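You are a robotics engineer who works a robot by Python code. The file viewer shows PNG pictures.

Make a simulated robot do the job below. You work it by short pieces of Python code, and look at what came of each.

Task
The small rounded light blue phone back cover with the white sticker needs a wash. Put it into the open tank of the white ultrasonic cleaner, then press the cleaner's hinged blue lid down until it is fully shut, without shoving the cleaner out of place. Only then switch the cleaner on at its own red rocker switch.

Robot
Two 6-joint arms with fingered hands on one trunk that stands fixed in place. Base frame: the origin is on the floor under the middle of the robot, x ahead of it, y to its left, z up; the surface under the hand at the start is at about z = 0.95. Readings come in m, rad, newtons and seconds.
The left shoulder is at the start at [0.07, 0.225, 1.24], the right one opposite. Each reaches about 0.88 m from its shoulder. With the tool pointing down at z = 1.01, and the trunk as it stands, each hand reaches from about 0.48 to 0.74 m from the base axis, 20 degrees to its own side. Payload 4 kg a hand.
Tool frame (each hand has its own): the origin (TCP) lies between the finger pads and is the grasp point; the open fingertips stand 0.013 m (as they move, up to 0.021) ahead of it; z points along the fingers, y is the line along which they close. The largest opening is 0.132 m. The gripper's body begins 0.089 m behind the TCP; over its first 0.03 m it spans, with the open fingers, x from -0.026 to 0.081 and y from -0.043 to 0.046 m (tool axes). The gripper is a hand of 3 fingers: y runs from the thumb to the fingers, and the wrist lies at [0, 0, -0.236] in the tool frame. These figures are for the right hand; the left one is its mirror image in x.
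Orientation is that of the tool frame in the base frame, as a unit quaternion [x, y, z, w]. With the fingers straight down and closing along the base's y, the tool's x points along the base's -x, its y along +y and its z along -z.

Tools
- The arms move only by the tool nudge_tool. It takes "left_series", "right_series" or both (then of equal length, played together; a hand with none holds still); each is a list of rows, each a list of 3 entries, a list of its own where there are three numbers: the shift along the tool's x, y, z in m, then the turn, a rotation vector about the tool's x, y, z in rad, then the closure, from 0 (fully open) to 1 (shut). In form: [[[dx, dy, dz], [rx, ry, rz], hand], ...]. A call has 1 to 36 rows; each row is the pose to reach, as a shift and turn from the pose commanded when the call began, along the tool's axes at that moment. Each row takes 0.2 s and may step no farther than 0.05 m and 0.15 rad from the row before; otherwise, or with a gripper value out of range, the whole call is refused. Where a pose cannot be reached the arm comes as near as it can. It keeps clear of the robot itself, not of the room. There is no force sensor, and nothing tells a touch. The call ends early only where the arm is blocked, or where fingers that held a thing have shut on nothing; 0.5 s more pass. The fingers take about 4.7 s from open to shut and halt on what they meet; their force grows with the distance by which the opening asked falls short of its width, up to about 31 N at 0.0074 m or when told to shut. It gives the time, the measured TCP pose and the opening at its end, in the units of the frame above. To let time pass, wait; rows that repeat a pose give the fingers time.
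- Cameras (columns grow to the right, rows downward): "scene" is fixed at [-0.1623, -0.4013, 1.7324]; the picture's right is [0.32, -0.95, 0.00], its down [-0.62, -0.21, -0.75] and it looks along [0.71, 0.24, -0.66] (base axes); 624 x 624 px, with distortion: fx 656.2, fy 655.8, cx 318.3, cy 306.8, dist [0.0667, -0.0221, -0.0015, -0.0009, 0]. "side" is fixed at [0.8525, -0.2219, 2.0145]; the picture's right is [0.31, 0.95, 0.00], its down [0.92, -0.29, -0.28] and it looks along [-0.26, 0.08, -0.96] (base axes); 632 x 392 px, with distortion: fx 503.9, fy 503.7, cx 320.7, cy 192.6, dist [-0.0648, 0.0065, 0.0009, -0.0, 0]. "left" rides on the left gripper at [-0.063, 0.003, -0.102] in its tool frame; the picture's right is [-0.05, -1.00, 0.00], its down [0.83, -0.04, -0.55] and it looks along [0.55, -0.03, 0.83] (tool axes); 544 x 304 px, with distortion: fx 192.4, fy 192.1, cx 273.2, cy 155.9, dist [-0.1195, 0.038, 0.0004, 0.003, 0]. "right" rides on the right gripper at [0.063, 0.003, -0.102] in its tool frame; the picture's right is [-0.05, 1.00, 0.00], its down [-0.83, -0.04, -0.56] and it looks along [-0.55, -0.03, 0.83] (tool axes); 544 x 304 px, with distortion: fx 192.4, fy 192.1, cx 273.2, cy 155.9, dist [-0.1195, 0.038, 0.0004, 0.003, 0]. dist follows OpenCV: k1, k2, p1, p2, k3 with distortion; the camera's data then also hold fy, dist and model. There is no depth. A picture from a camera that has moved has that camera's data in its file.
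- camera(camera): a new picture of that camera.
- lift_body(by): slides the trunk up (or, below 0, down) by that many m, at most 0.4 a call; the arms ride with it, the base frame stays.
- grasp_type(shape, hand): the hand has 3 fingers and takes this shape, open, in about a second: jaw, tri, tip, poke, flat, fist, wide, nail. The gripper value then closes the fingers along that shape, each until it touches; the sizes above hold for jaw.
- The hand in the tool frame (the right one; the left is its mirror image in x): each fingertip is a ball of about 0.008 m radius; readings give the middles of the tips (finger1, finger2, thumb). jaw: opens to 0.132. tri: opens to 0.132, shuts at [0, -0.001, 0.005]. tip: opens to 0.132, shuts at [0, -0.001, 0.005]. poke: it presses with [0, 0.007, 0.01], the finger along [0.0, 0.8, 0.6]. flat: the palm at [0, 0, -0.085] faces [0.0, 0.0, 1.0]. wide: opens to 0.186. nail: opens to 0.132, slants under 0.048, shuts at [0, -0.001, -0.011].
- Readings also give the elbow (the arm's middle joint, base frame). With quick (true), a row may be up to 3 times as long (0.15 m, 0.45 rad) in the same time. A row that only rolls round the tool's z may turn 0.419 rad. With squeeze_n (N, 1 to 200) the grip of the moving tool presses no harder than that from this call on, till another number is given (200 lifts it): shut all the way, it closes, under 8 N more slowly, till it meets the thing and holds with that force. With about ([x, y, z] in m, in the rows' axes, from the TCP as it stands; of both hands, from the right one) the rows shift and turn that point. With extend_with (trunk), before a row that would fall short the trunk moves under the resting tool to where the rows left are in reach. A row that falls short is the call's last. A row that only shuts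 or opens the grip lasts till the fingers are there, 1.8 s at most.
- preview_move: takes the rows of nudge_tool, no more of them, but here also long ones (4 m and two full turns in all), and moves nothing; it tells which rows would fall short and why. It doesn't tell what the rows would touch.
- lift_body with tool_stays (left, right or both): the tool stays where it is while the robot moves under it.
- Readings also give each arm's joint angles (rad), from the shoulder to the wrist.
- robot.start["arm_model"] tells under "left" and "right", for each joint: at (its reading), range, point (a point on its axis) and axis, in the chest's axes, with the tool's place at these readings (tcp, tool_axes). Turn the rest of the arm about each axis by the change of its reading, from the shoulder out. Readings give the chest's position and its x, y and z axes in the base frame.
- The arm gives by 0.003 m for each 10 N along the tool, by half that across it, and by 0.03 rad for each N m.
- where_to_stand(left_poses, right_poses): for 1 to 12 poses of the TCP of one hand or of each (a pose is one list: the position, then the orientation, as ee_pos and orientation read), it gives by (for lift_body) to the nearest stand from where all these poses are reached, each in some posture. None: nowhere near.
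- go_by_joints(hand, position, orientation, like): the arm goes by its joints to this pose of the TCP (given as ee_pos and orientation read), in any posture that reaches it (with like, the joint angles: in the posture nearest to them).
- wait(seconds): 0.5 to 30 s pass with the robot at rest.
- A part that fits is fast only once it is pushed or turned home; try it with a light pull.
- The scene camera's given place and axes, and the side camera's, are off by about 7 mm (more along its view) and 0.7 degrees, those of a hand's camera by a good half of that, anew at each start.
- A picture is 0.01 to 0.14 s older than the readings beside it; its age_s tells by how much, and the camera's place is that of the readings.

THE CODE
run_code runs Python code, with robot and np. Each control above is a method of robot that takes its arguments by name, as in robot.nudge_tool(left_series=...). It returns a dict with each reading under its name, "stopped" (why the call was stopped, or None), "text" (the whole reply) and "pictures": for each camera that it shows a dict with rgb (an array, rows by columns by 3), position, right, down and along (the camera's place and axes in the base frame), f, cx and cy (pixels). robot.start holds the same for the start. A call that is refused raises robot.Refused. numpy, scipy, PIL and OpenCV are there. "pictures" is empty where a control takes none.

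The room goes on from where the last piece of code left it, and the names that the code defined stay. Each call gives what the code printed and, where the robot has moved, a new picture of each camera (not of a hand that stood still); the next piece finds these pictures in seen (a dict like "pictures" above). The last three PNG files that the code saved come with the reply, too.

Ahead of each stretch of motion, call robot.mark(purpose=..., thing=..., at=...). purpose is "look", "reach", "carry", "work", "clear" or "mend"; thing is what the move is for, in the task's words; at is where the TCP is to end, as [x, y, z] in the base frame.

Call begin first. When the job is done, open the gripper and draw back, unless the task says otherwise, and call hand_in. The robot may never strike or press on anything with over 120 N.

Request:
begin()

```text
The code runs in /workdir/runs/start0.
time_s: 0.0
left_ee_pos: [0.5466, 0.2239, 1.2404]
left_orientation: [0.0, 1.0, 0.0, -0.001]
left_finger_gap: 0.132
left_shape: jaw
left_fingertips: [[-0.012, 0.0747, 0.0048], [0.0116, 0.0733, 0.0047], [0.0002, -0.0753, 0.0042]]
left_joint angles: [2.806, 0.0, 0.0, 1.484, 0.0, -1.306, 1.571]
left_elbow: [0.2064, 0.2242, 1.5344]
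right_ee_pos: [0.5473, -0.2245, 1.2402]
right_orientation: [0.001, 1.0, 0.0, -0.001]
right_finger_gap: 0.1319
right_shape: jaw
right_fingertips: [[0.0118, 0.0736, 0.0047], [-0.0124, 0.0744, 0.0049], [0.0003, -0.0748, 0.0037]]
right_joint angles: [2.808, 0.0, 0.0, 1.48, 0.0, -1.309, -1.571]
right_elbow: [0.2048, -0.2243, 1.5332]
trunk travel left (down, up): [-0.773, 0.067]
chest position: [0.0232, 0.0003, 1.2397]
chest axes: [[0.9998, 0.0, -0.0191], [0.0, 1.0, 0.0], [0.0191, 0.0, 0.9998]]
at 0 s; pictures: scene, right, left, side
```

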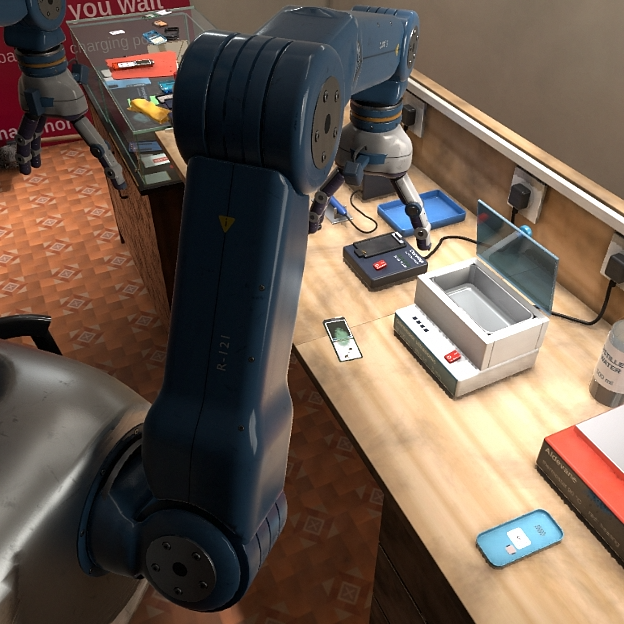

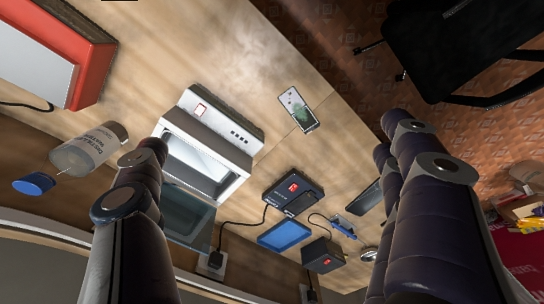

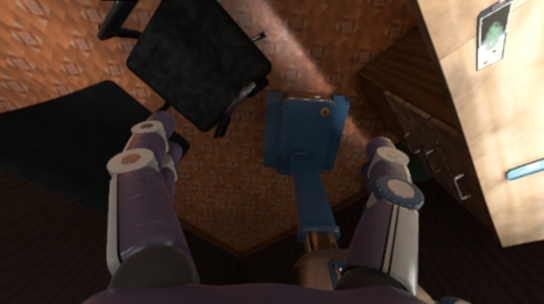

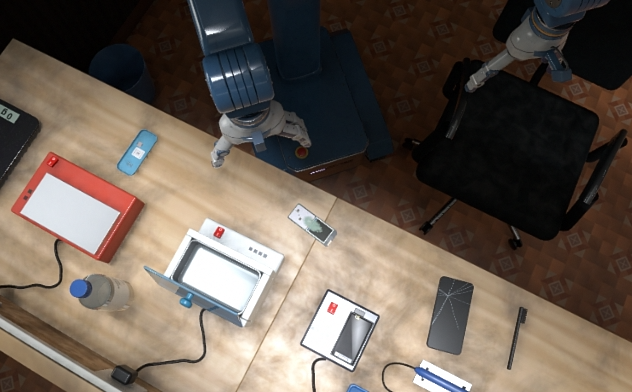

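```python
import cv2, pickle
from PIL import Image
print(robot.start.keys())
P=robot.start['pictures']
for k,v in P.items():
    print(k,{a:(b if a!='rgb' else b.shape) for a,b in v.items()})
print(robot.start['arm_model'])
def crop(p,x0,y0,x1,y1,s,name,grid=True):
    im=Image.fromarray(p['rgb'][y0:y1,x0:x1]).resize(((x1-x0)*s,(y1-y0)*s),Image.BICUBIC)
    a=np.array(im).copy()
    if grid:
        st=10 if s>=5 else 20
        for x in range((x0//st+1)*st,x1,st):
            X=int((x-x0+.5)*s); cv2.line(a,(X,0),(X,8),(255,255,0),1); cv2.putText(a,str(x),(X-12,20),0,0.35,(255,255,0),1)
        for y in range((y0//st+1)*st,y1,st):
            Y=int((y-y0+.5)*s); cv2.line(a,(0,Y),(8,Y),(255,255,0),1); cv2.putText(a,str(y),(10,Y+4),0,0.35,(255,255,0),1)
    Image.fromarray(a).save(name)
crop(P['scene'],380,180,580,410,5,'a.png')
crop(P['side'],130,200,300,340,6,'b.png')
crop(P['scene'],460,490,580,580,8,'c.png')
```

```text
dict_keys(['stopped', 'text', 'time_s', 'left_ee_pos', 'left_orientation', 'left_finger_gap', 'left_shape', 'left_fingertips', 'left_joint angles', 'left_elbow', 'right_ee_pos', 'right_orientation', 'right_finger_gap', 'right_shape', 'right_fingertips', 'right_joint angles', 'right_elbow', 'trunk travel left (down, up)', 'chest position', 'chest axes', 'pictures', 'arm_model'])
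scene {'position': array([-0.1623, -0.4013,  1.7324]), 'right': array([ 0.3249, -0.9457,  0.    ]), 'down': array([-0.6235, -0.2142, -0.7519]), 'along': array([ 0.7111,  0.2443, -0.6593]), 'f': 656.2, 'cx': 318.3, 'cy': 306.8, 'fy': 655.8, 'dist': array([ 0.0667, -0.0221, -0.0015, -0.0009,  0.    ]), 'model': 'radial', 'age_s': 0.038, 'rgb': (624, 624, 3)}
right {'position': array([ 0.483 , -0.2214,  1.3424]), 'right': array([ 5.260e-02,  9.986e-01, -1.000e-04]), 'down': array([ 0.8316, -0.0439,  0.5536]), 'along': array([ 0.5528, -0.0292, -0.8327]), 'f': 192.4, 'cx': 273.2, 'cy': 155.9, 'fy': 192.1, 'dist': array([-0.1195,  0.038 ,  0.0004,  0.003 ,  0.    ]), 'model': 'radial', 'age_s': 0.023, 'rgb': (304, 544, 3)}
left {'position': array([0.61  , 0.2286, 1.3403]), 'right': array([ 5.140e-02, -9.987e-01, -3.000e-04]), 'down': array([-0.8306, -0.0429,  0.5552]), 'along': array([-0.5545, -0.0283, -0.8318]), 'f': 192.4, 'cx': 273.2, 'cy': 155.9, 'fy': 192.1, 'dist': array([-0.1195,  0.038 ,  0.0004,  0.003 ,  0.    ]), 'model': 'radial', 'age_s': 0.036, 'rgb': (304, 544, 3)}
side {'position': array([ 0.8525, -0.2219,  2.0145]), 'right': array([0.3062, 0.952 , 0.    ]), 'down': array([ 0.9151, -0.2943, -0.2756]), 'along': array([-0.2623,  0.0844, -0.9613]), 'f': 503.9, 'cx': 320.7, 'cy': 192.6, 'fy': 503.7, 'dist': array([-0.0648,  0.0065,  0.0009, -0.    ,  0.    ]), 'model': 'radial', 'age_s': 0.056, 'rgb': (392, 632, 3)}
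{'left': {'at': [2.80684, 0.0, 0.0, 1.4837, 0.0, -1.30533, 1.5708], 'range': [[-1.15192, 2.96706], [-0.40143, 2.56563], [0.0, 0.0], [0.03491, 2.51327], [-2.86234, 2.86234], [-2.00713, 2.00713], [-3.00197, 3.00197]], 'point': [[0.0463, 0.155, 0.0013], [0.0463, 0.225, 0.0013], [0.0763, 0.225, 0.0933], [0.1749, 0.225, 0.2987], [0.2806, 0.225, 0.3049], [0.4909, 0.225, 0.256], [0.4929, 0.225, 0.201]], 'axis': [[0.0, -1.0, 0.0], [-0.9506, 0.0, 0.3103], [0.0, 0.0, 0.0], [0.0, 1.0, -0.0001], [-0.974, 0.0, 0.2265], [0.0, -1.0, 0.0], [-0.0369, 0.0, 0.9993]], 'slides': [False, False, False, False, False, False, False], 'tcp': [0.4996, 0.225, 0.0198], 'tool_axes': [[-0.9993, 0.0, -0.0369], [0.0, 1.0, 0.0], [0.0369, 0.0, -0.9993]]}, 'right': {'at': [2.80771, 0.0, 0.0, 1.48039, 0.0, -1.30952, -1.5708], 'range': [[-1.15192, 2.96706], [-0.40143, 2.56563], [0.0, 0.0], [0.03491, 2.51327], [-2.86234, 2.86234], [-2.00713, 2.00713], [-3.00197, 3.00197]], 'point': [[0.0463, -0.155, 0.0013], [0.0463, -0.225, 0.0013], [0.0762, -0.225, 0.0934], [0.1746, -0.225, 0.2988], [0.2804, -0.225, 0.3054], [0.4908, -0.225, 0.2574], [0.4928, -0.225, 0.2024]], 'axis': [[0.0, -1.0, 0.0], [0.9509, 0.0, -0.3096], [0.0, 0.0, 0.0], [0.0, 1.0, 0.0001], [0.9749, 0.0, -0.2226], [0.0, -1.0, 0.0], [0.0368, 0.0, -0.9993]], 'slides': [False, False, False, False, False, False, False], 'tcp': [0.4995, -0.225, 0.0212], 'tool_axes': [[-0.9993, 0.0001, -0.0368], [0.0001, 1.0, 0.0], [0.0368, 0.0, -0.9993]]}}
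at 0 s; pictures: a.png, b.png, c.png
```

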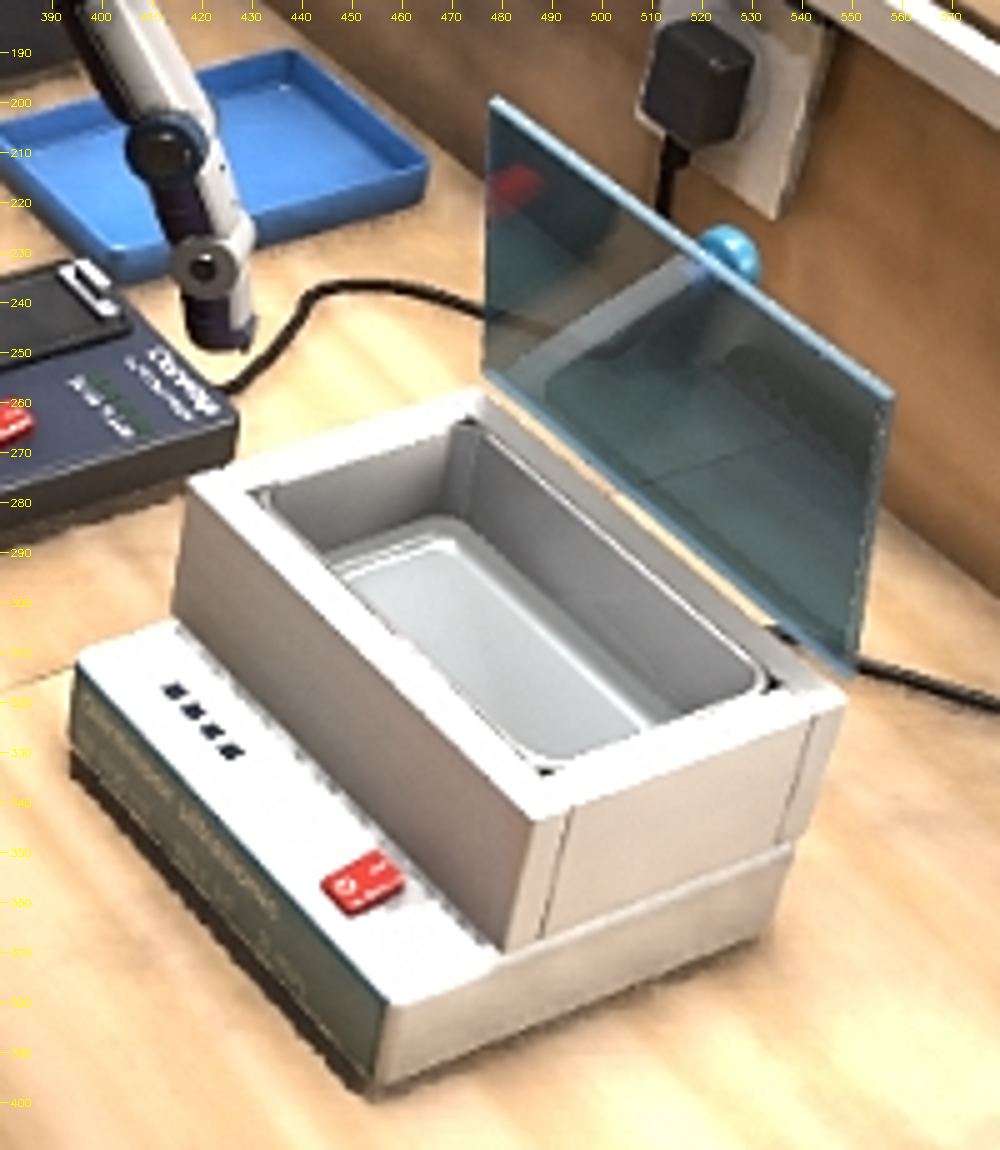

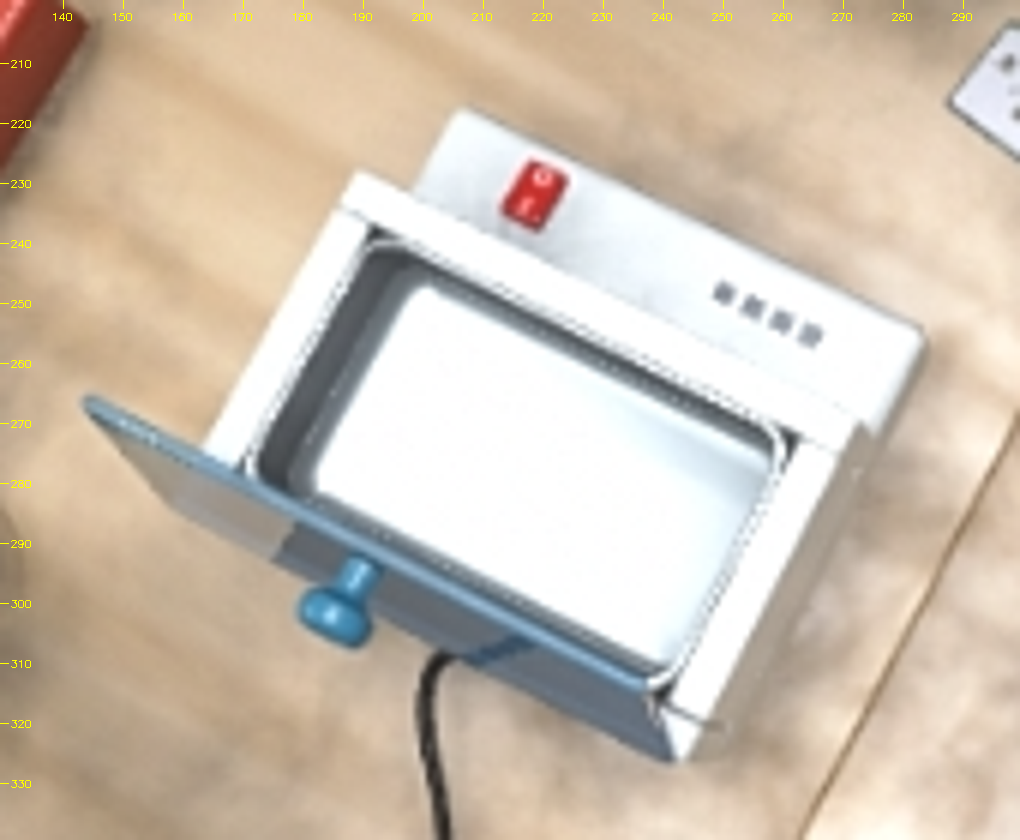

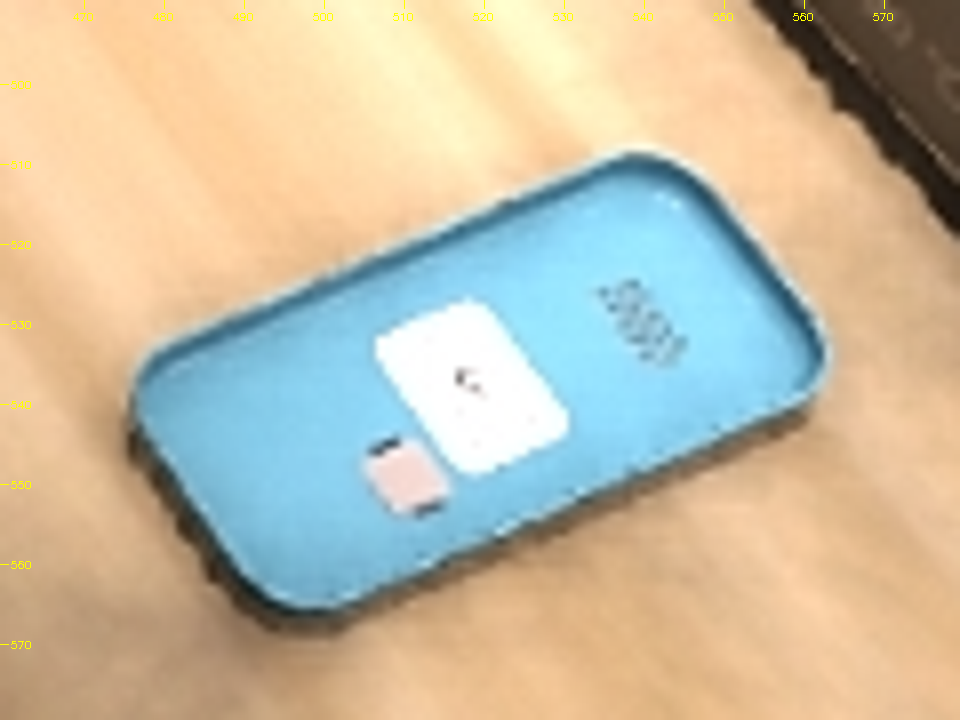

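```python
crop(P['side'],100,115,180,190,12,'a.png')
crop(P['right'],130,70,290,270,6,'b.png')
crop(P['scene'],435,340,475,375,24,'c.png')
```

```text
at 0 s; pictures: a.png, b.png, c.png
```

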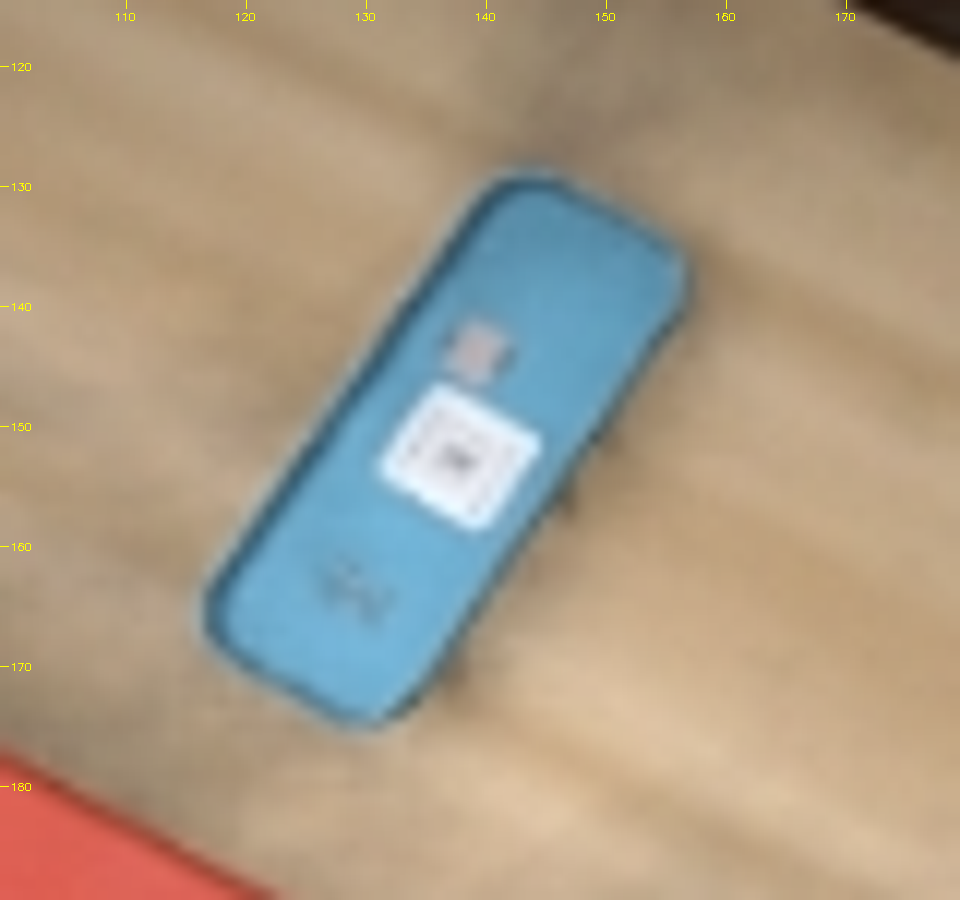

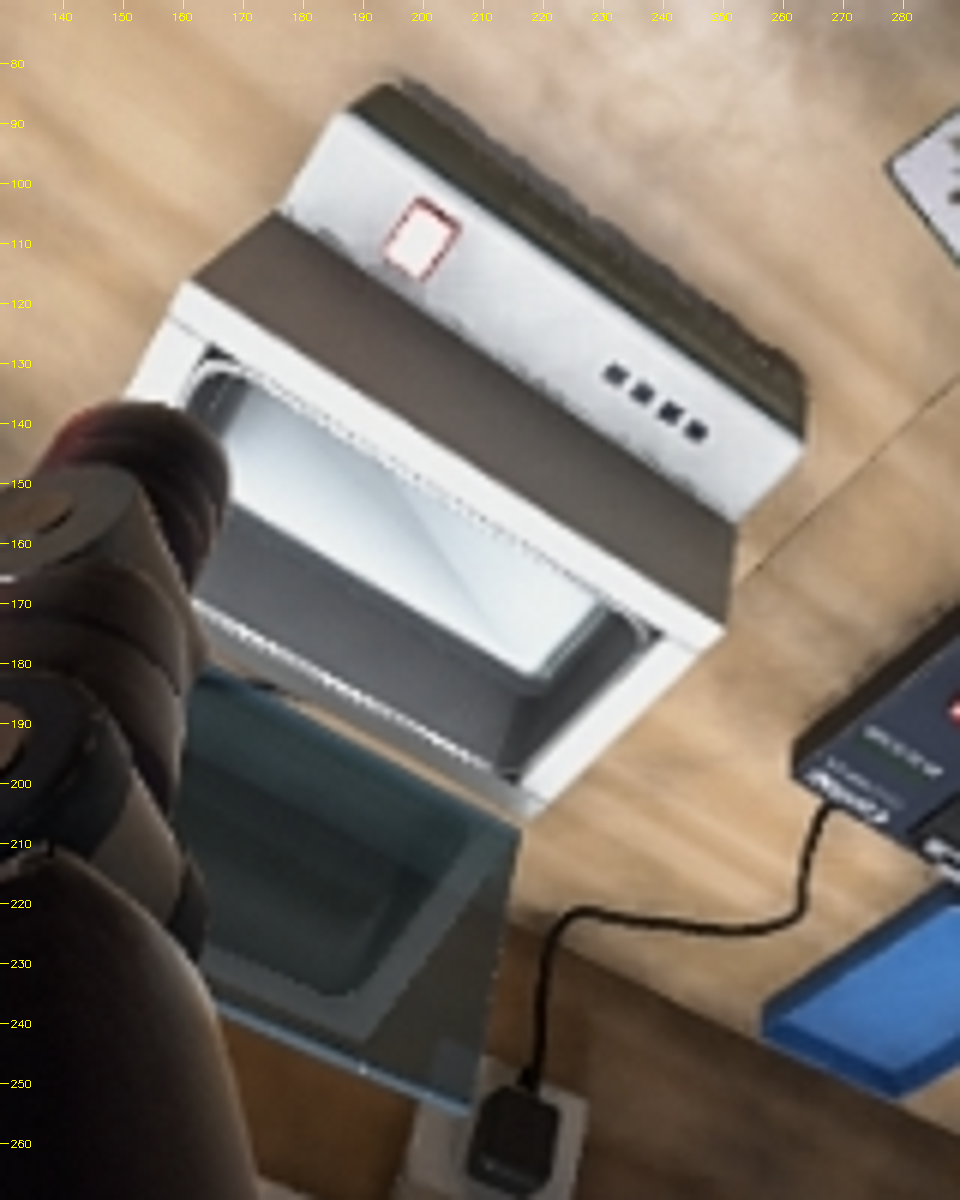

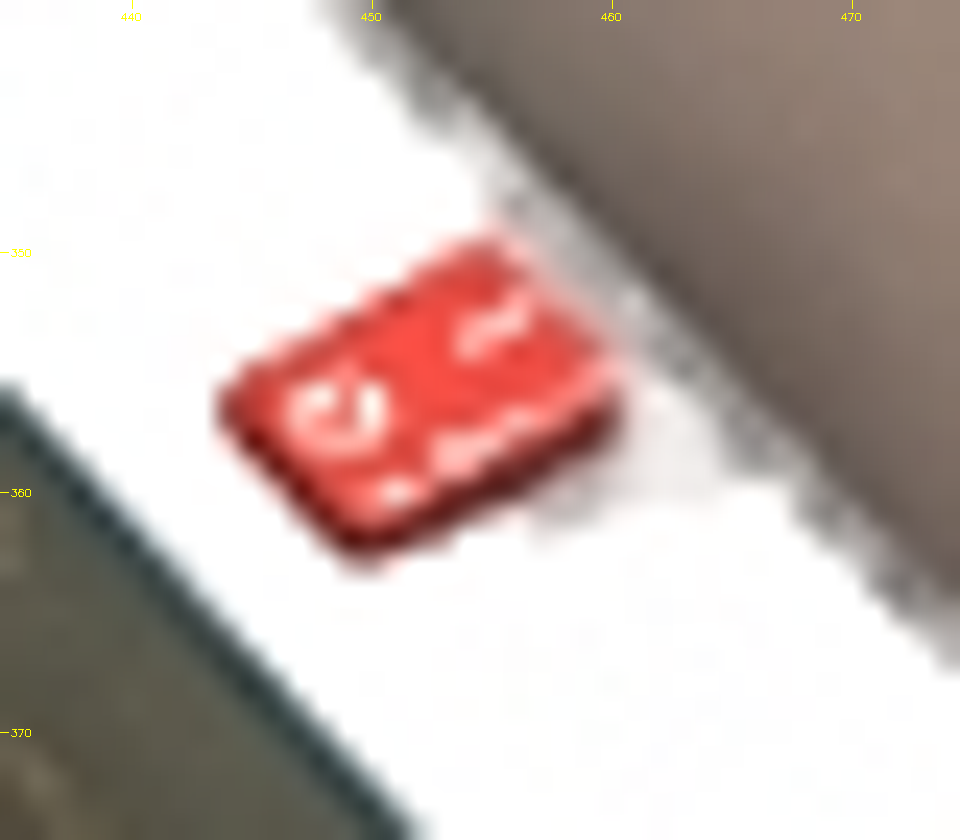

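```python
from scipy.spatial.transform import Rotation as Rot, Slerp
from scipy.optimize import least_squares
np.set_printoptions(precision=4,suppress=True,linewidth=150)
def Kof(p): return np.array([[p['f'],0,p['cx']],[0,p['fy'],p['cy']],[0,0,1.]])
def Rof(p):
    M=np.array([p['right'],p['down'],p['along']]).T
    u,_,vt=np.linalg.svd(M); return u@vt
def ray(p,uv):
    n=cv2.undistortPointsIter(np.array([[uv]],float),Kof(p),np.array(p['dist'],float),None,None,(3,100,1e-9))[0,0]
    d=Rof(p)@np.array([n[0],n[1],1]); return np.array(p['position'],float),d/np.linalg.norm(d)
def proj(p,X):
    X=np.atleast_2d(X); c=(X-p['position'])@Rof(p)
    return cv2.projectPoints(c,np.zeros(3),np.zeros(3),Kof(p),np.array(p['dist'],float))[0][:,0]
def onz(p,uv,z):
    o,d=ray(p,uv); return o+d*(z-o[2])/d[2]
def tri(obs):
    A=np.zeros((3,3));b=np.zeros(3)
    for p,uv in obs:
        o,d=ray(p,uv);M=np.eye(3)-np.outer(d,d);A+=M;b+=M@o
    X=np.linalg.solve(A,b)
    return X,[np.round(proj(p,X)[0]-uv,1) for p,uv in obs]
def C(x0,y0,s): return lambda X,Y:(x0+X/s-.5,y0+Y/s-.5)
sc=C(380,180,5);sd=C(130,200,6);rh=C(130,70,6);sc2=C(460,490,8);sd2=C(100,115,12)
F={
'FRt':dict(scene=sc(533,822),side=sd(358,171),right=rh(187,280)),
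'FLt':dict(scene=sc(187,482),side=sd(862,424),right=rh(725,630)),
'BLt':dict(scene=sc(482,385),side=sd(682,762),right=rh(530,818)),
'bFR':dict(scene=sc(388,1003),side=sd(461,106),right=rh(345,112)),
'bFL':dict(scene=sc(78,662),side=sd(926,335),right=rh(805,445)),
'sw':dict(scene=sc(363,880),side=sd(535,195),right=rh(421,240)),
'lidL':dict(scene=sc(495,98),side=sd(650,688),right=rh(468,1112)),
'lidR':dict(scene=sc(892,395),side=sd(85,400)),
'knob':dict(scene=sc(728,255),side=sd(335,615)),
'l1':dict(scene=sc(175,690),side=sd(810,335),right=rh(697,431)),
'l2':dict(scene=sc(193,711),side=sd(781,321),right=rh(670,412)),
'l3':dict(scene=sc(212,731),side=sd(752,307),right=rh(643,393)),
'l4':dict(scene=sc(232,752),side=sd(723,293),right=rh(616,374)),
'tFR':dict(scene=sc(546,771),side=sd(376,232),right=rh(211,352)),
'tFL':dict(scene=sc(255,492),side=sd(793,439),right=rh(657,636)),
'tBL':dict(scene=sc(466,421),side=sd(660,700),right=rh(512,778)),
'stick':dict(scene=sc2(470,384),side=sd2(459,457)),
'pink':dict(scene=sc2(405,478),side=sd2(478,351)),
'spk':dict(scene=sc2(642,322),side=sd2(352,590)),
}
for k,o in F.items():
    print(k,*tri([(P[c],uv) for c,uv in o.items()]))
crop(P['scene'],290,150,450,370,5,'a.png')
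crop(P['side'],195,100,355,260,6,'b.png')
crop(P['right'],250,70,410,280,5,'c.png')
```

```text
FRt [ 0.5807 -0.409   1.0516] [array([ 0.1, -3.2]), array([-2. ,  1.2]), array([ 2.1, -3.6])]
FLt [ 0.71   -0.2754  1.0499] [array([-0.5, -3.5]), array([-2. ,  1.6]), array([ 1.2, -3.5])]
BLt [ 0.7929 -0.3586  1.0524] [array([-1.3, -3.8]), array([-2.5,  1.4]), array([ 0.8, -3.2])]
bFR [ 0.5528 -0.38    0.99  ] [array([ 0.4, -2.7]), array([-1.5,  1.6]), array([ 1.7, -3.4])]
bFL [ 0.6791 -0.2498  0.9868] [array([-1., -3.]), array([-2. ,  2.1]), array([ 1. , -3.2])]
sw [ 0.5931 -0.3628  0.9986] [array([-0.4, -2.5]), array([-1.9,  1.5]), array([ 1.5, -2.9])]
lidL [ 0.7779 -0.3451  1.1741] [array([-1.7, -4.5]), array([-3.1,  0.9]), array([ 1.1, -4.5])]
lidR [ 0.653  -0.4756  1.1677] [array([-2.3,  0.2]), array([-1.7,  0.6])]
knob [ 0.7305 -0.4254  1.1537] [array([-2.3,  0.1]), array([-1.9,  0.7])]
l1 [ 0.6679 -0.2862  0.9936] [array([-0.6, -2.9]), array([-1.6,  1.8]), array([ 0.9, -3.1])]
l2 [ 0.6602 -0.2943  0.9932] [array([-0.5, -2.9]), array([-1.6,  1.8]), array([ 1. , -3.2])]
l3 [ 0.6526 -0.3024  0.9931] [array([-0.5, -2.9]), array([-1.6,  1.7]), array([ 1. , -3.2])]
l4 [ 0.645  -0.3107  0.9928] [array([-0.6, -2.9]), array([-1.7,  1.8]), array([ 1. , -3.2])]
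tFR [ 0.6022 -0.4087  1.053 ] [array([-0.5, -3.2]), array([-2.5,  1.2]), array([ 2.1, -3.4])]
tFL [ 0.7085 -0.2976  1.0529] [array([-1. , -3.8]), array([-2.1,  1.7]), array([ 0.8, -3.7])]
tBL [ 0.7721 -0.3591  1.052 ] [array([ 0.2, -3.9]), array([-2. ,  0.9]), array([ 1.5, -3.4])]
stick [ 0.3428 -0.4979  0.9459] [array([-1.6, -0.2]), array([-0.8,  0.3])]
pink [ 0.3228 -0.4898  0.9462] [array([-1.6, -0.2]), array([-0.8,  0.3])]
spk [ 0.3629 -0.5228  0.9463] [array([-1.6, -0.1]), array([-0.8,  0.3])]
at 0 s; pictures: a.png, b.png, c.png
```

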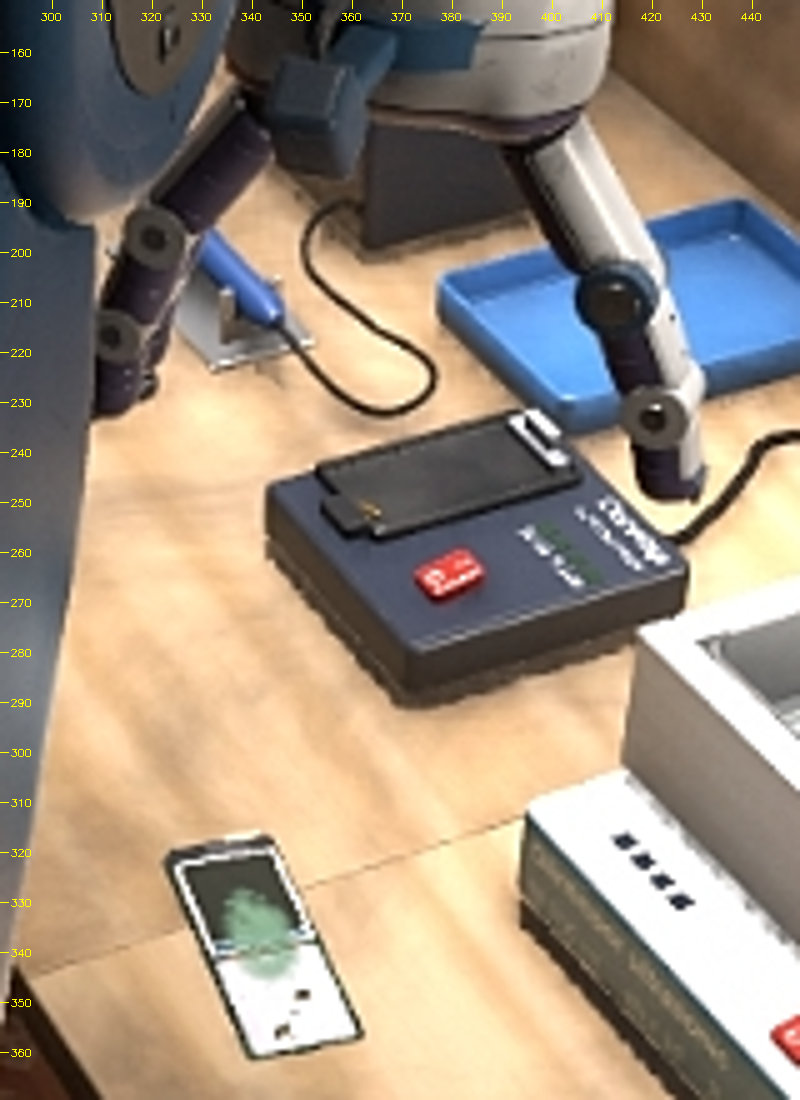

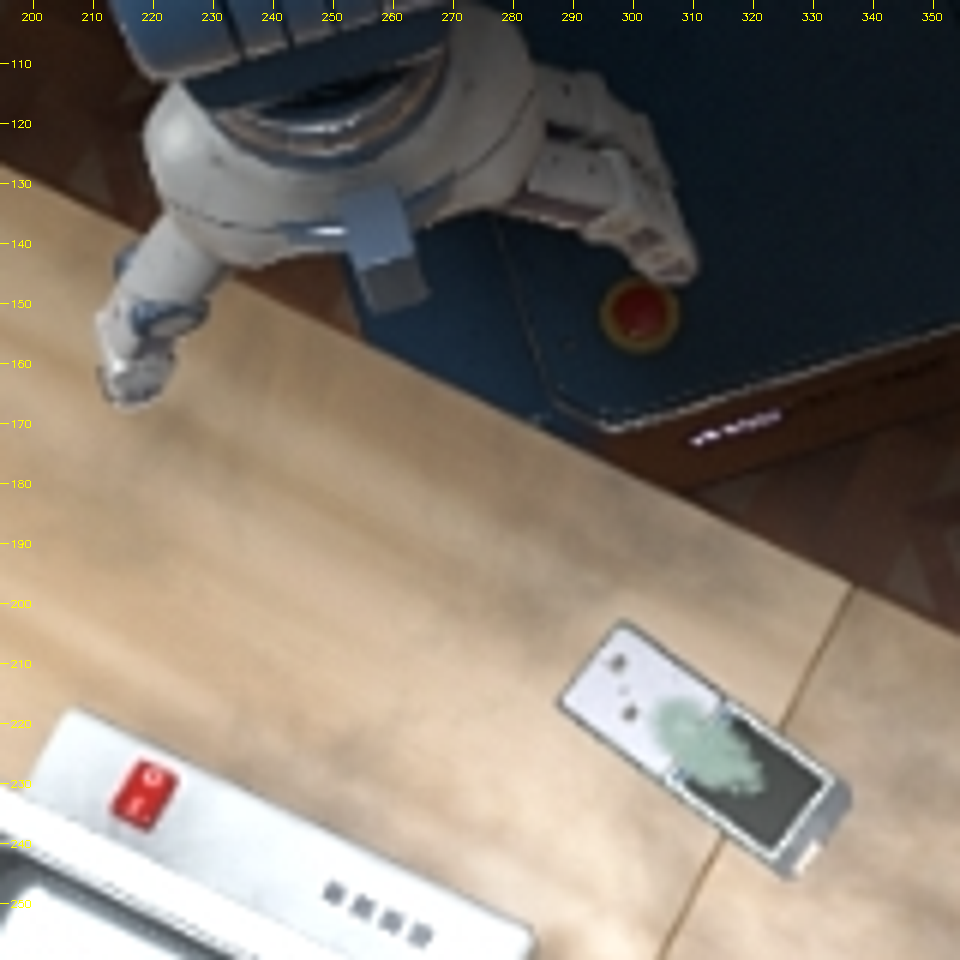

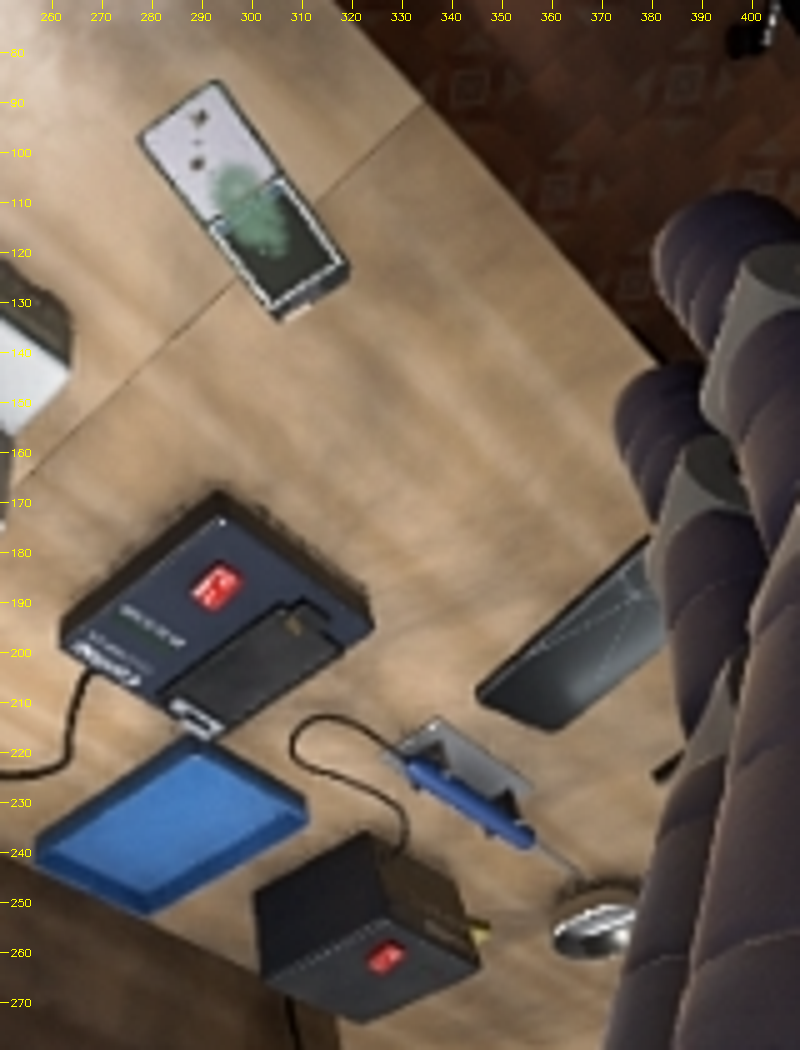

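```python
crop(P['left'],464,0,544,200,6,'a.png')
crop(P['scene'],0,90,140,210,7,'b.png')
crop(P['side'],440,0,600,110,6,'c.png')
def pose(r,h='right'): return np.array(r[h+'_ee_pos']),Rot.from_quat(r[h+'_orientation']).as_matrix()
for h in ('left','right'):
    p,R=pose(robot.start,h)
    T=p+np.array(robot.start[h+'_fingertips'])@R.T
    for c in ('scene','side',h): print(h,c,proj(P[c],T).round(1).tolist())
```

```text
left scene [[36.3, 157.8], [27.0, 165.2], [119.4, 178.8]]
left side [[551.5, 74.7], [545.1, 63.5], [471.1, 91.2]]
left left [[156.6, 126.3], [167.7, 157.8], [387.9, 153.6]]
right scene [[310.8, 221.3], [316.2, 212.0], [421.2, 236.8]]
right side [[303.0, 134.8], [307.8, 147.7], [218.4, 166.6]]
right right [[389.9, 126.6], [381.4, 158.0], [164.2, 152.8]]
at 0 s; pictures: a.png, b.png, c.png
```

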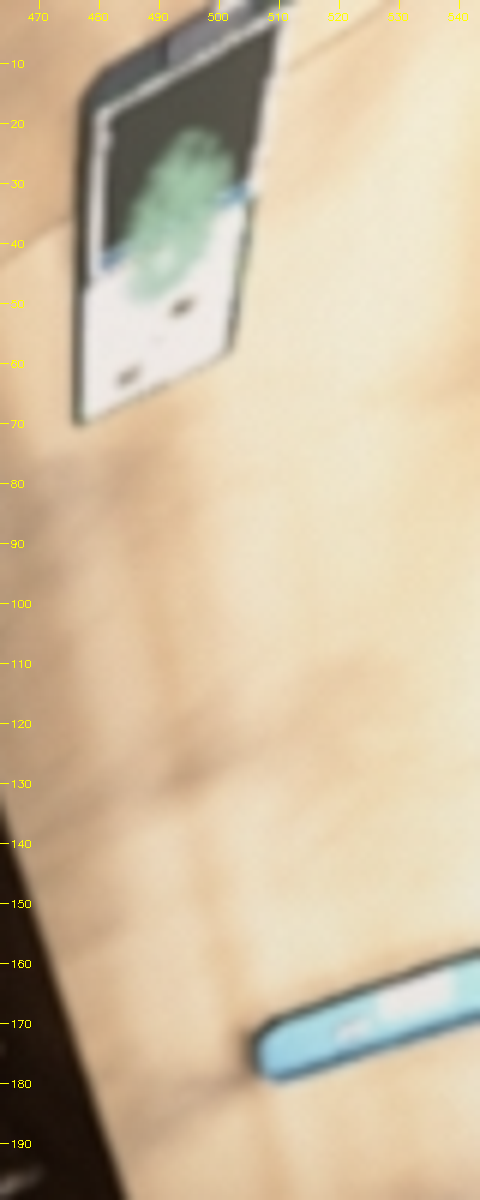

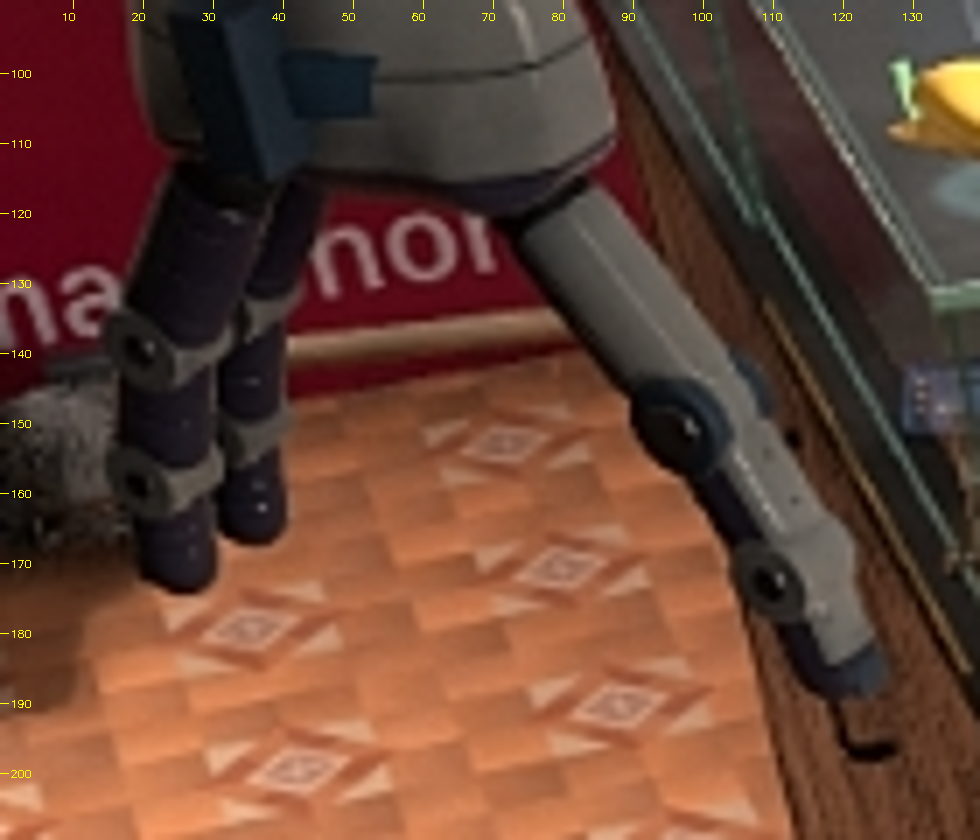

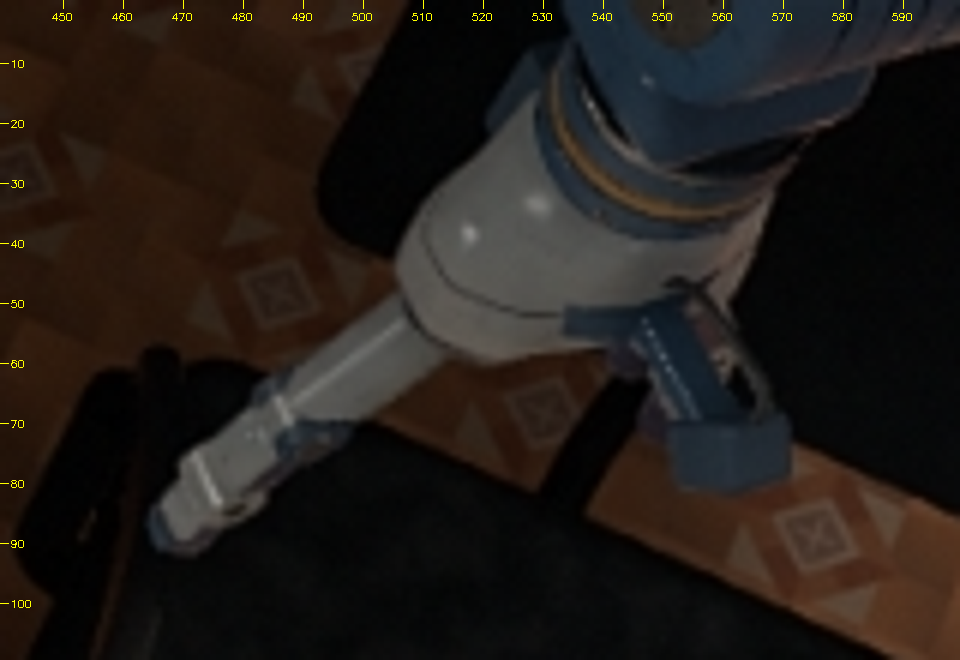

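```python
sa=C(290,150,5);sb=C(195,100,6);rc=C(250,70,5);la=C(464,0,6);s3=C(0,90,7);s4=C(440,0,6)
F.update({
'd1':dict(scene=sa(282,1031),side=sb(617,662),right=rc(199,118),left=la(128,377)),
'd2':dict(scene=sa(302,995),side=sb(630,713),right=rc(197,163),left=la(182,307)),
'seam':dict(scene=sa(17,977),side=sb(855,585),right=rc(425,102)),
'sw2':dict(scene=sa(449,575),side=(332,308),right=rc(217,586)),
})
F['stick']['left']=la(417,992);F['pink']['left']=la(353,1028)
pl,Rl=pose(robot.start,'left');pr,Rr=pose(robot.start)
KN=[('scene',s3(252,515),pl+Rl@[-.012,.074,.005],1.),('scene',s3(180,562),pl+Rl@[.012,.074,.005],1.),('scene',s3(838,665),pl+Rl@[0,-.075,.004],1.),
('scene',sa(667,474),pr+Rr@[0,-.075,.004],1.),('scene',sa(113,392),pr+Rr@[.012,.074,.005],1.),
('side',sb(137,379),pr+Rr@[0,-.075,.004],1.),('side',sb(666,257),pr+Rr@[-.012,.074,.005],1.),('side',s4(182,528),pl+Rl@[0,-.075,.004],1.)]
PIC={k:(k,v) for k,v in P.items()}   # picture id -> (camera, picture)
cams=['scene','side','right','left']
def adj(p,d):
    q=dict(p);R=Rof(p);q['position']=np.array(p['position'])+R@d[:3];R2=R@Rot.from_rotvec(d[3:]).as_matrix()
    q['right'],q['down'],q['along']=R2.T;return q
def BA(level=()):
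    names=list(F)
    X0=np.array([tri([(PIC[c][1],uv) for c,uv in F[k].items()])[0] for k in names])
    def res(v):
        D=dict(zip(cams,v[:24].reshape(4,6)));X=v[24:].reshape(-1,3)
        Q={k:adj(p,D[c]) for k,(c,p) in PIC.items()};r=[]
        for k,x in zip(names,X):
            for c,uv in F[k].items(): r+=list((proj(Q[c],x)[0]-uv)/.5)
        for c,uv,x,s in KN: r+=list((proj(Q[c],x)[0]-uv)/s)
        for c in cams:
            s=1 if c in('scene','side') else .55
            r+=list(D[c]/(s*np.array([.004,.004,.007,.007,.007,.007])))
        for g in level:
            z=np.array([X[names.index(k),2] for k in g]);r+=list((z-z.mean())/.001)
        return np.array(r)
    s=least_squares(res,np.r_[np.zeros(24),X0.ravel()],loss='soft_l1',x_scale=.01)
    D=dict(zip(cams,s.x[:24].reshape(4,6)));X=dict(zip(names,s.x[24:].reshape(-1,3)))
    cov=np.linalg.inv(s.jac.T@s.jac);sg=dict(zip(names,np.sqrt(np.diag(cov))[24:].reshape(-1,3)))
    print('rms',np.sqrt(np.mean(s.fun**2)))
    for c in cams:print(c,D[c])
    for k in names:print(k,X[k],sg[k])
    return D,X
LV=[('FRt','FLt','BLt','tFR','tFL','tBL'),('l1','l2','l3','l4'),('stick','pink','spk','seam')]
D,X=BA(LV)
```

```text
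rms 0.5123771278747032
scene [-0.0005 -0.0012  0.0101  0.01   -0.0005 -0.0052]
side [-0.002   0.0017 -0.0031 -0.007   0.0043  0.0007]
right [ 0.0035  0.0009  0.0067 -0.0004  0.0051  0.0012]
left [ 0.0005  0.0001 -0.003   0.0005  0.0005  0.0016]
FRt [ 0.5888 -0.4044  1.0538] [0.0015 0.0016 0.0019]
FLt [ 0.7171 -0.2718  1.0528] [0.0017 0.0013 0.0021]
BLt [ 0.8011 -0.3549  1.0538] [0.0018 0.0016 0.0021]
bFR [ 0.5613 -0.3752  0.9936] [0.0016 0.0016 0.0022]
bFL [ 0.6866 -0.2464  0.9903] [0.0017 0.0014 0.0024]
sw [ 0.6013 -0.3584  1.0023] [0.0016 0.0015 0.0022]
lidL [ 0.7862 -0.3419  1.1743] [0.0016 0.0015 0.0018]
lidR [ 0.6623 -0.4717  1.1747] [0.0016 0.0016 0.0017]
knob [ 0.7393 -0.4218  1.1617] [0.0016 0.0016 0.0018]
l1 [ 0.6757 -0.2825  0.9968] [0.0016 0.0014 0.0022]
l2 [ 0.6679 -0.2905  0.9966] [0.0016 0.0014 0.0021]
l3 [ 0.6602 -0.2986  0.9966] [0.0016 0.0014 0.0021]
l4 [ 0.6526 -0.3067  0.9965] [0.0016 0.0014 0.0021]
tFR [ 0.6104 -0.4044  1.0546] [0.0015 0.0016 0.002 ]
tFL [ 0.7164 -0.294   1.0542] [0.0017 0.0014 0.002 ]
tBL [ 0.7803 -0.3555  1.0535] [0.0019 0.0017 0.0021]
stick [ 0.3562 -0.4942  0.9512] [0.0018 0.0018 0.0025]
pink [ 0.336  -0.4861  0.9513] [0.0018 0.0018 0.0025]
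spk [ 0.3761 -0.5188  0.9515] [0.0019 0.0019 0.0025]
d1 [ 0.5944 -0.1893  0.9522] [0.0015 0.0012 0.0022]
d2 [ 0.6135 -0.1905  0.9522] [0.0015 0.0012 0.0022]
seam [ 0.5921 -0.0976  0.9505] [0.0016 0.0015 0.0024]
sw2 [ 0.8169 -0.1844  0.9834] [0.002  0.0014 0.0026]
at 0 s; pictures: none, as the robot has not moved
```

```python
Q={c:adj(P[c],D[c]) for c in cams}
u=X['FLt']-X['FRt']+X['lidL']-X['lidR']+X['bFL']-X['bFR']+X['tFL']-X['tFR'];u[2]=0;u/=np.linalg.norm(u)   # along the width, to the left
w=np.array([u[1],-u[0],0])  # toward the back
print(u,w,np.degrees(np.arctan2(u[1],u[0])))
O=(X['FRt']+X['BLt'])/2;O[2]=0
B=np.array([w,u,[0,0,1]]).T
toC=lambda x:(np.array(x)-O)@B
frC=lambda c:O+np.array(c)@B.T
print(O)
for k in X:print(k,toC(X[k]))
# floor of tank
for nm,a,b,c in [('floorBL',sc(452,542),sd(655,668),rh(530,672))]:
    print(nm,toC(tri([(Q['scene'],a),(Q['side'],b),(Q['right'],c)])[0]),tri([(Q['scene'],a),(Q['right'],c)]))
print('lid bottom L',toC(tri([(Q['scene'],sc(483,372)),(Q['right'],rh(522,832))])[0]))
print('lid bottom R',toC(tri([(Q['scene'],sc(852,678)),(Q['side'],sd(178,510))])[0]))
def ortho(p,o,ex,ey,hx,hy,res=.0002):
    xs=np.arange(-hx,hx,res);ys=np.arange(-hy,hy,res)
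    G=o+xs[None,:,None]*ex+ys[:,None,None]*ey
    uv=proj(p,G.reshape(-1,3)).reshape(len(ys),len(xs),2).astype(np.float32)
    a=cv2.remap(p['rgb'],uv[...,0],uv[...,1],cv2.INTER_CUBIC)
    for t in np.arange(-30,31):
        x=int(round((t*.01+hx)/res));y=int(round((t*.01+hy)/res))
        cv2.putText(a,str(t),(x-4,12),0,.35,(255,0,0),1);cv2.putText(a,str(t),(2,y+4),0,.35,(255,0,0),1)
        for s in np.arange(-30,31):
            cv2.circle(a,(x,int(round((s*.01+hy)/res))),1,(255,0,0),-1)
    return a
o=X['stick'].copy();o[2]=.956
Image.fromarray(np.vstack([ortho(Q[c],o,w,-u,.08,.05) for c in('scene','side')])).save('a.png')
o=O.copy();o[2]=.95
Image.fromarray(ortho(Q['side'],o,-u,-w,.45,.3,.0008)).save('b.png')
```

```text
[0.6939 0.7201 0.    ] [ 0.7201 -0.6939  0.    ] 46.06430099031486
[ 0.695  -0.3796  0.    ]
FRt [-0.0593 -0.0915  1.0538]
FLt [-0.0589  0.093   1.0528]
BLt [0.0593 0.0915 1.0538]
bFR [-0.0993 -0.0895  0.9936]
bFL [-0.0985  0.0901  0.9903]
sw [-0.0822 -0.0497  1.0023]
lidL [0.0395 0.0905 1.1743]
lidR [ 0.0404 -0.0889  1.1747]
knob [0.0612 0.0004 1.1617]
l1 [-0.0813  0.0566  0.9968]
l2 [-0.0814  0.0454  0.9966]
l3 [-0.0813  0.0343  0.9966]
l4 [-0.0811  0.0231  0.9965]
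tFR [-0.0437 -0.0765  1.0546]
tFL [-0.044   0.0765  1.0542]
tBL [0.0447 0.0766 1.0535]
stick [-0.1645 -0.3176  0.9512]
pink [-0.1847 -0.3258  0.9513]
spk [-0.133  -0.3215  0.9515]
d1 [-0.2045  0.0673  0.9522]
d2 [-0.1899  0.0796  0.9522]
seam [-0.2697  0.1317  0.9505]
sw2 [-0.0477  0.2252  0.9834]
floorBL [0.0375 0.0657 1.0107] (array([ 0.7692, -0.3574,  1.0092]), [array([-0.1,  0.1]), array([-0.1,  0.1])])
lid bottom L [0.0587 0.0904 1.0607]
lid bottom R [ 0.0619 -0.0873  1.0591]
at 0 s; pictures: a.png, b.png
```

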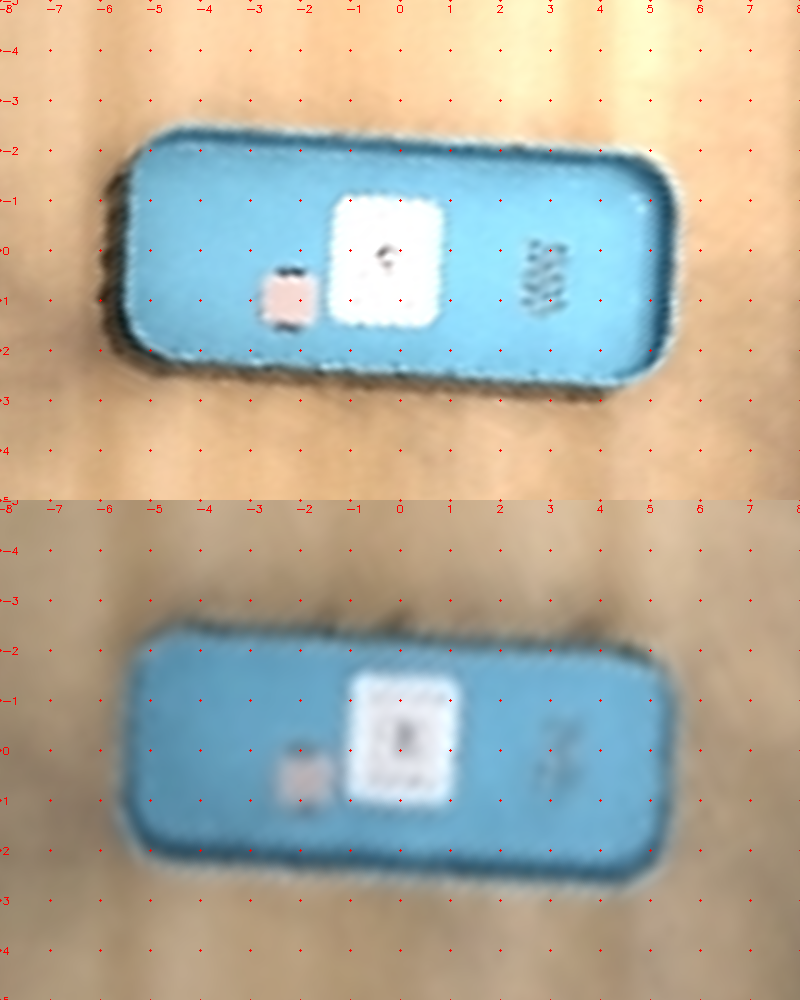

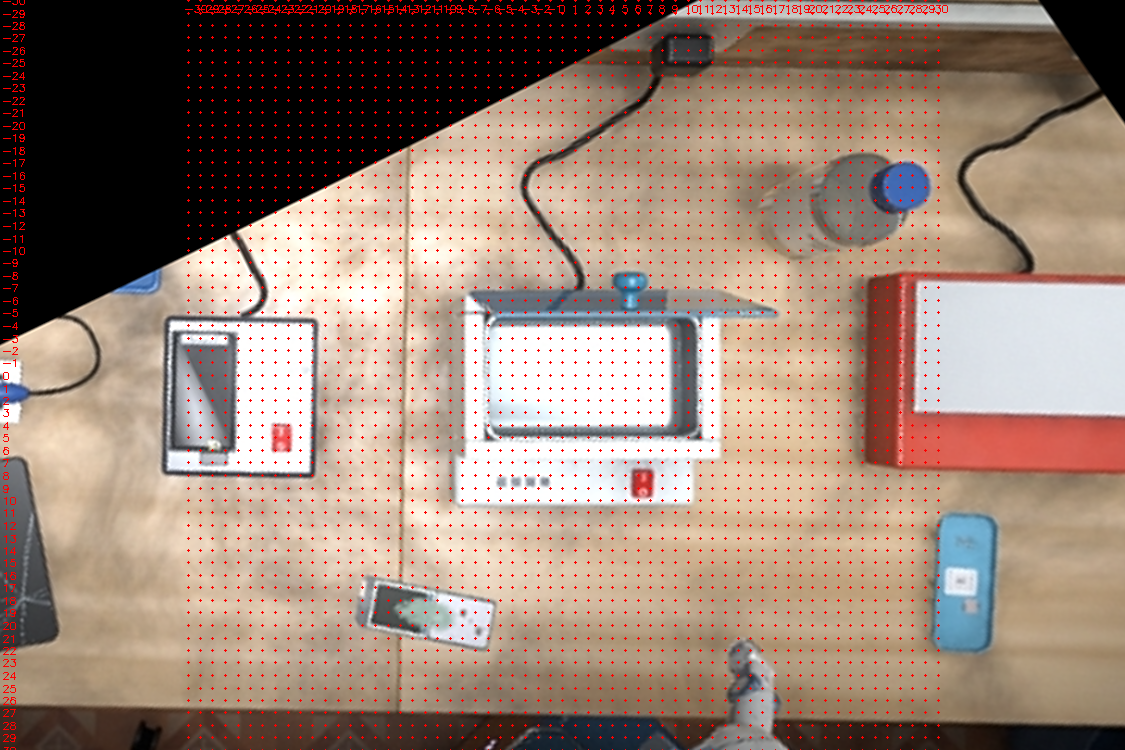

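```python
o=O.copy();o[2]=1.054
Image.fromarray(np.vstack([ortho(Q[c],o,-u,-w,.1,.065) for c in('scene','side')])).save('a.png')
print('red box bottom edge',toC(onz(Q['scene'],(536,468),.95)),toC(onz(Q['scene'],(580,518),.95)),toC(onz(Q['scene'],(623,565),.95)))
for h in('right','left'):
    p,R=pose(robot.start,h)
    for sx in(1,-1):
        print(h,sx,[proj(Q[c],p+R@[sx*.063,.003,-.102]).round(1) for c in('scene','side')])
print('bottle',toC(onz(Q['side'],(79,289),1.12)),toC(onz(Q['scene'],(603,404),.95)))
AM=robot.start['arm_model']['right']
def FK(q,chest=None,full=False):
    cp,ca=chest if chest else (np.array(robot.start['chest position']),np.array(robot.start['chest axes']).T)
    R=np.eye(3);t=np.zeros(3);pts=[]
    for i in range(7):
        a=np.array(AM['axis'][i]);p=np.array(AM['point'][i]);pts.append(cp+ca@(R@p+t))
        if np.linalg.norm(a)<.5:continue
        Ri=Rot.from_rotvec(a/np.linalg.norm(a)*(q[i]-AM['at'][i])).as_matrix()
        t=t+R@(p-Ri@p);R=R@Ri
    out=cp+ca@(R@AM['tcp']+t),ca@R@np.array(AM['tool_axes']).T
    return out+(np.array(pts),) if full else out
q0=np.array(robot.start['right_joint angles']);print(FK(q0,full=True))
```

```text
red box bottom edge [-0.0717 -0.2452  0.95  ] [-0.0735 -0.3308  0.95  ] [-0.0732 -0.4021  0.95  ]
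right 1 [array([[354.7, 184.7]]), array([[244.2,  85.9]])]
right -1 [array([[383.4, 137.1]]), array([[267.8, 162.3]])]
left 1 [array([[ 22.2, 123.5]]), array([[518.1,   8.7]])]
left -1 [array([[79.8, 87.2]]), array([[552.4,  76.7]])]
bottle [ 0.1295 -0.1929  1.12  ] [ 0.0996 -0.1991  0.95  ]
(array([ 0.5232, -0.2247,  1.2516]), array([[-0.9998, -0.0001,  0.0189],
       [-0.0001,  1.    , -0.    ],
       [-0.0189, -0.    , -0.9998]]), array([[ 0.0695, -0.1547,  1.2401],
       [ 0.0695, -0.2247,  1.2401],
       [ 0.1011, -0.2247,  1.3316],
       [ 0.2034, -0.2247,  1.5351],
       [ 0.3093, -0.2247,  1.5398],
       [ 0.5188, -0.2247,  1.4879],
       [ 0.5198, -0.2247,  1.4329]]))
at 0 s; pictures: a.png
```

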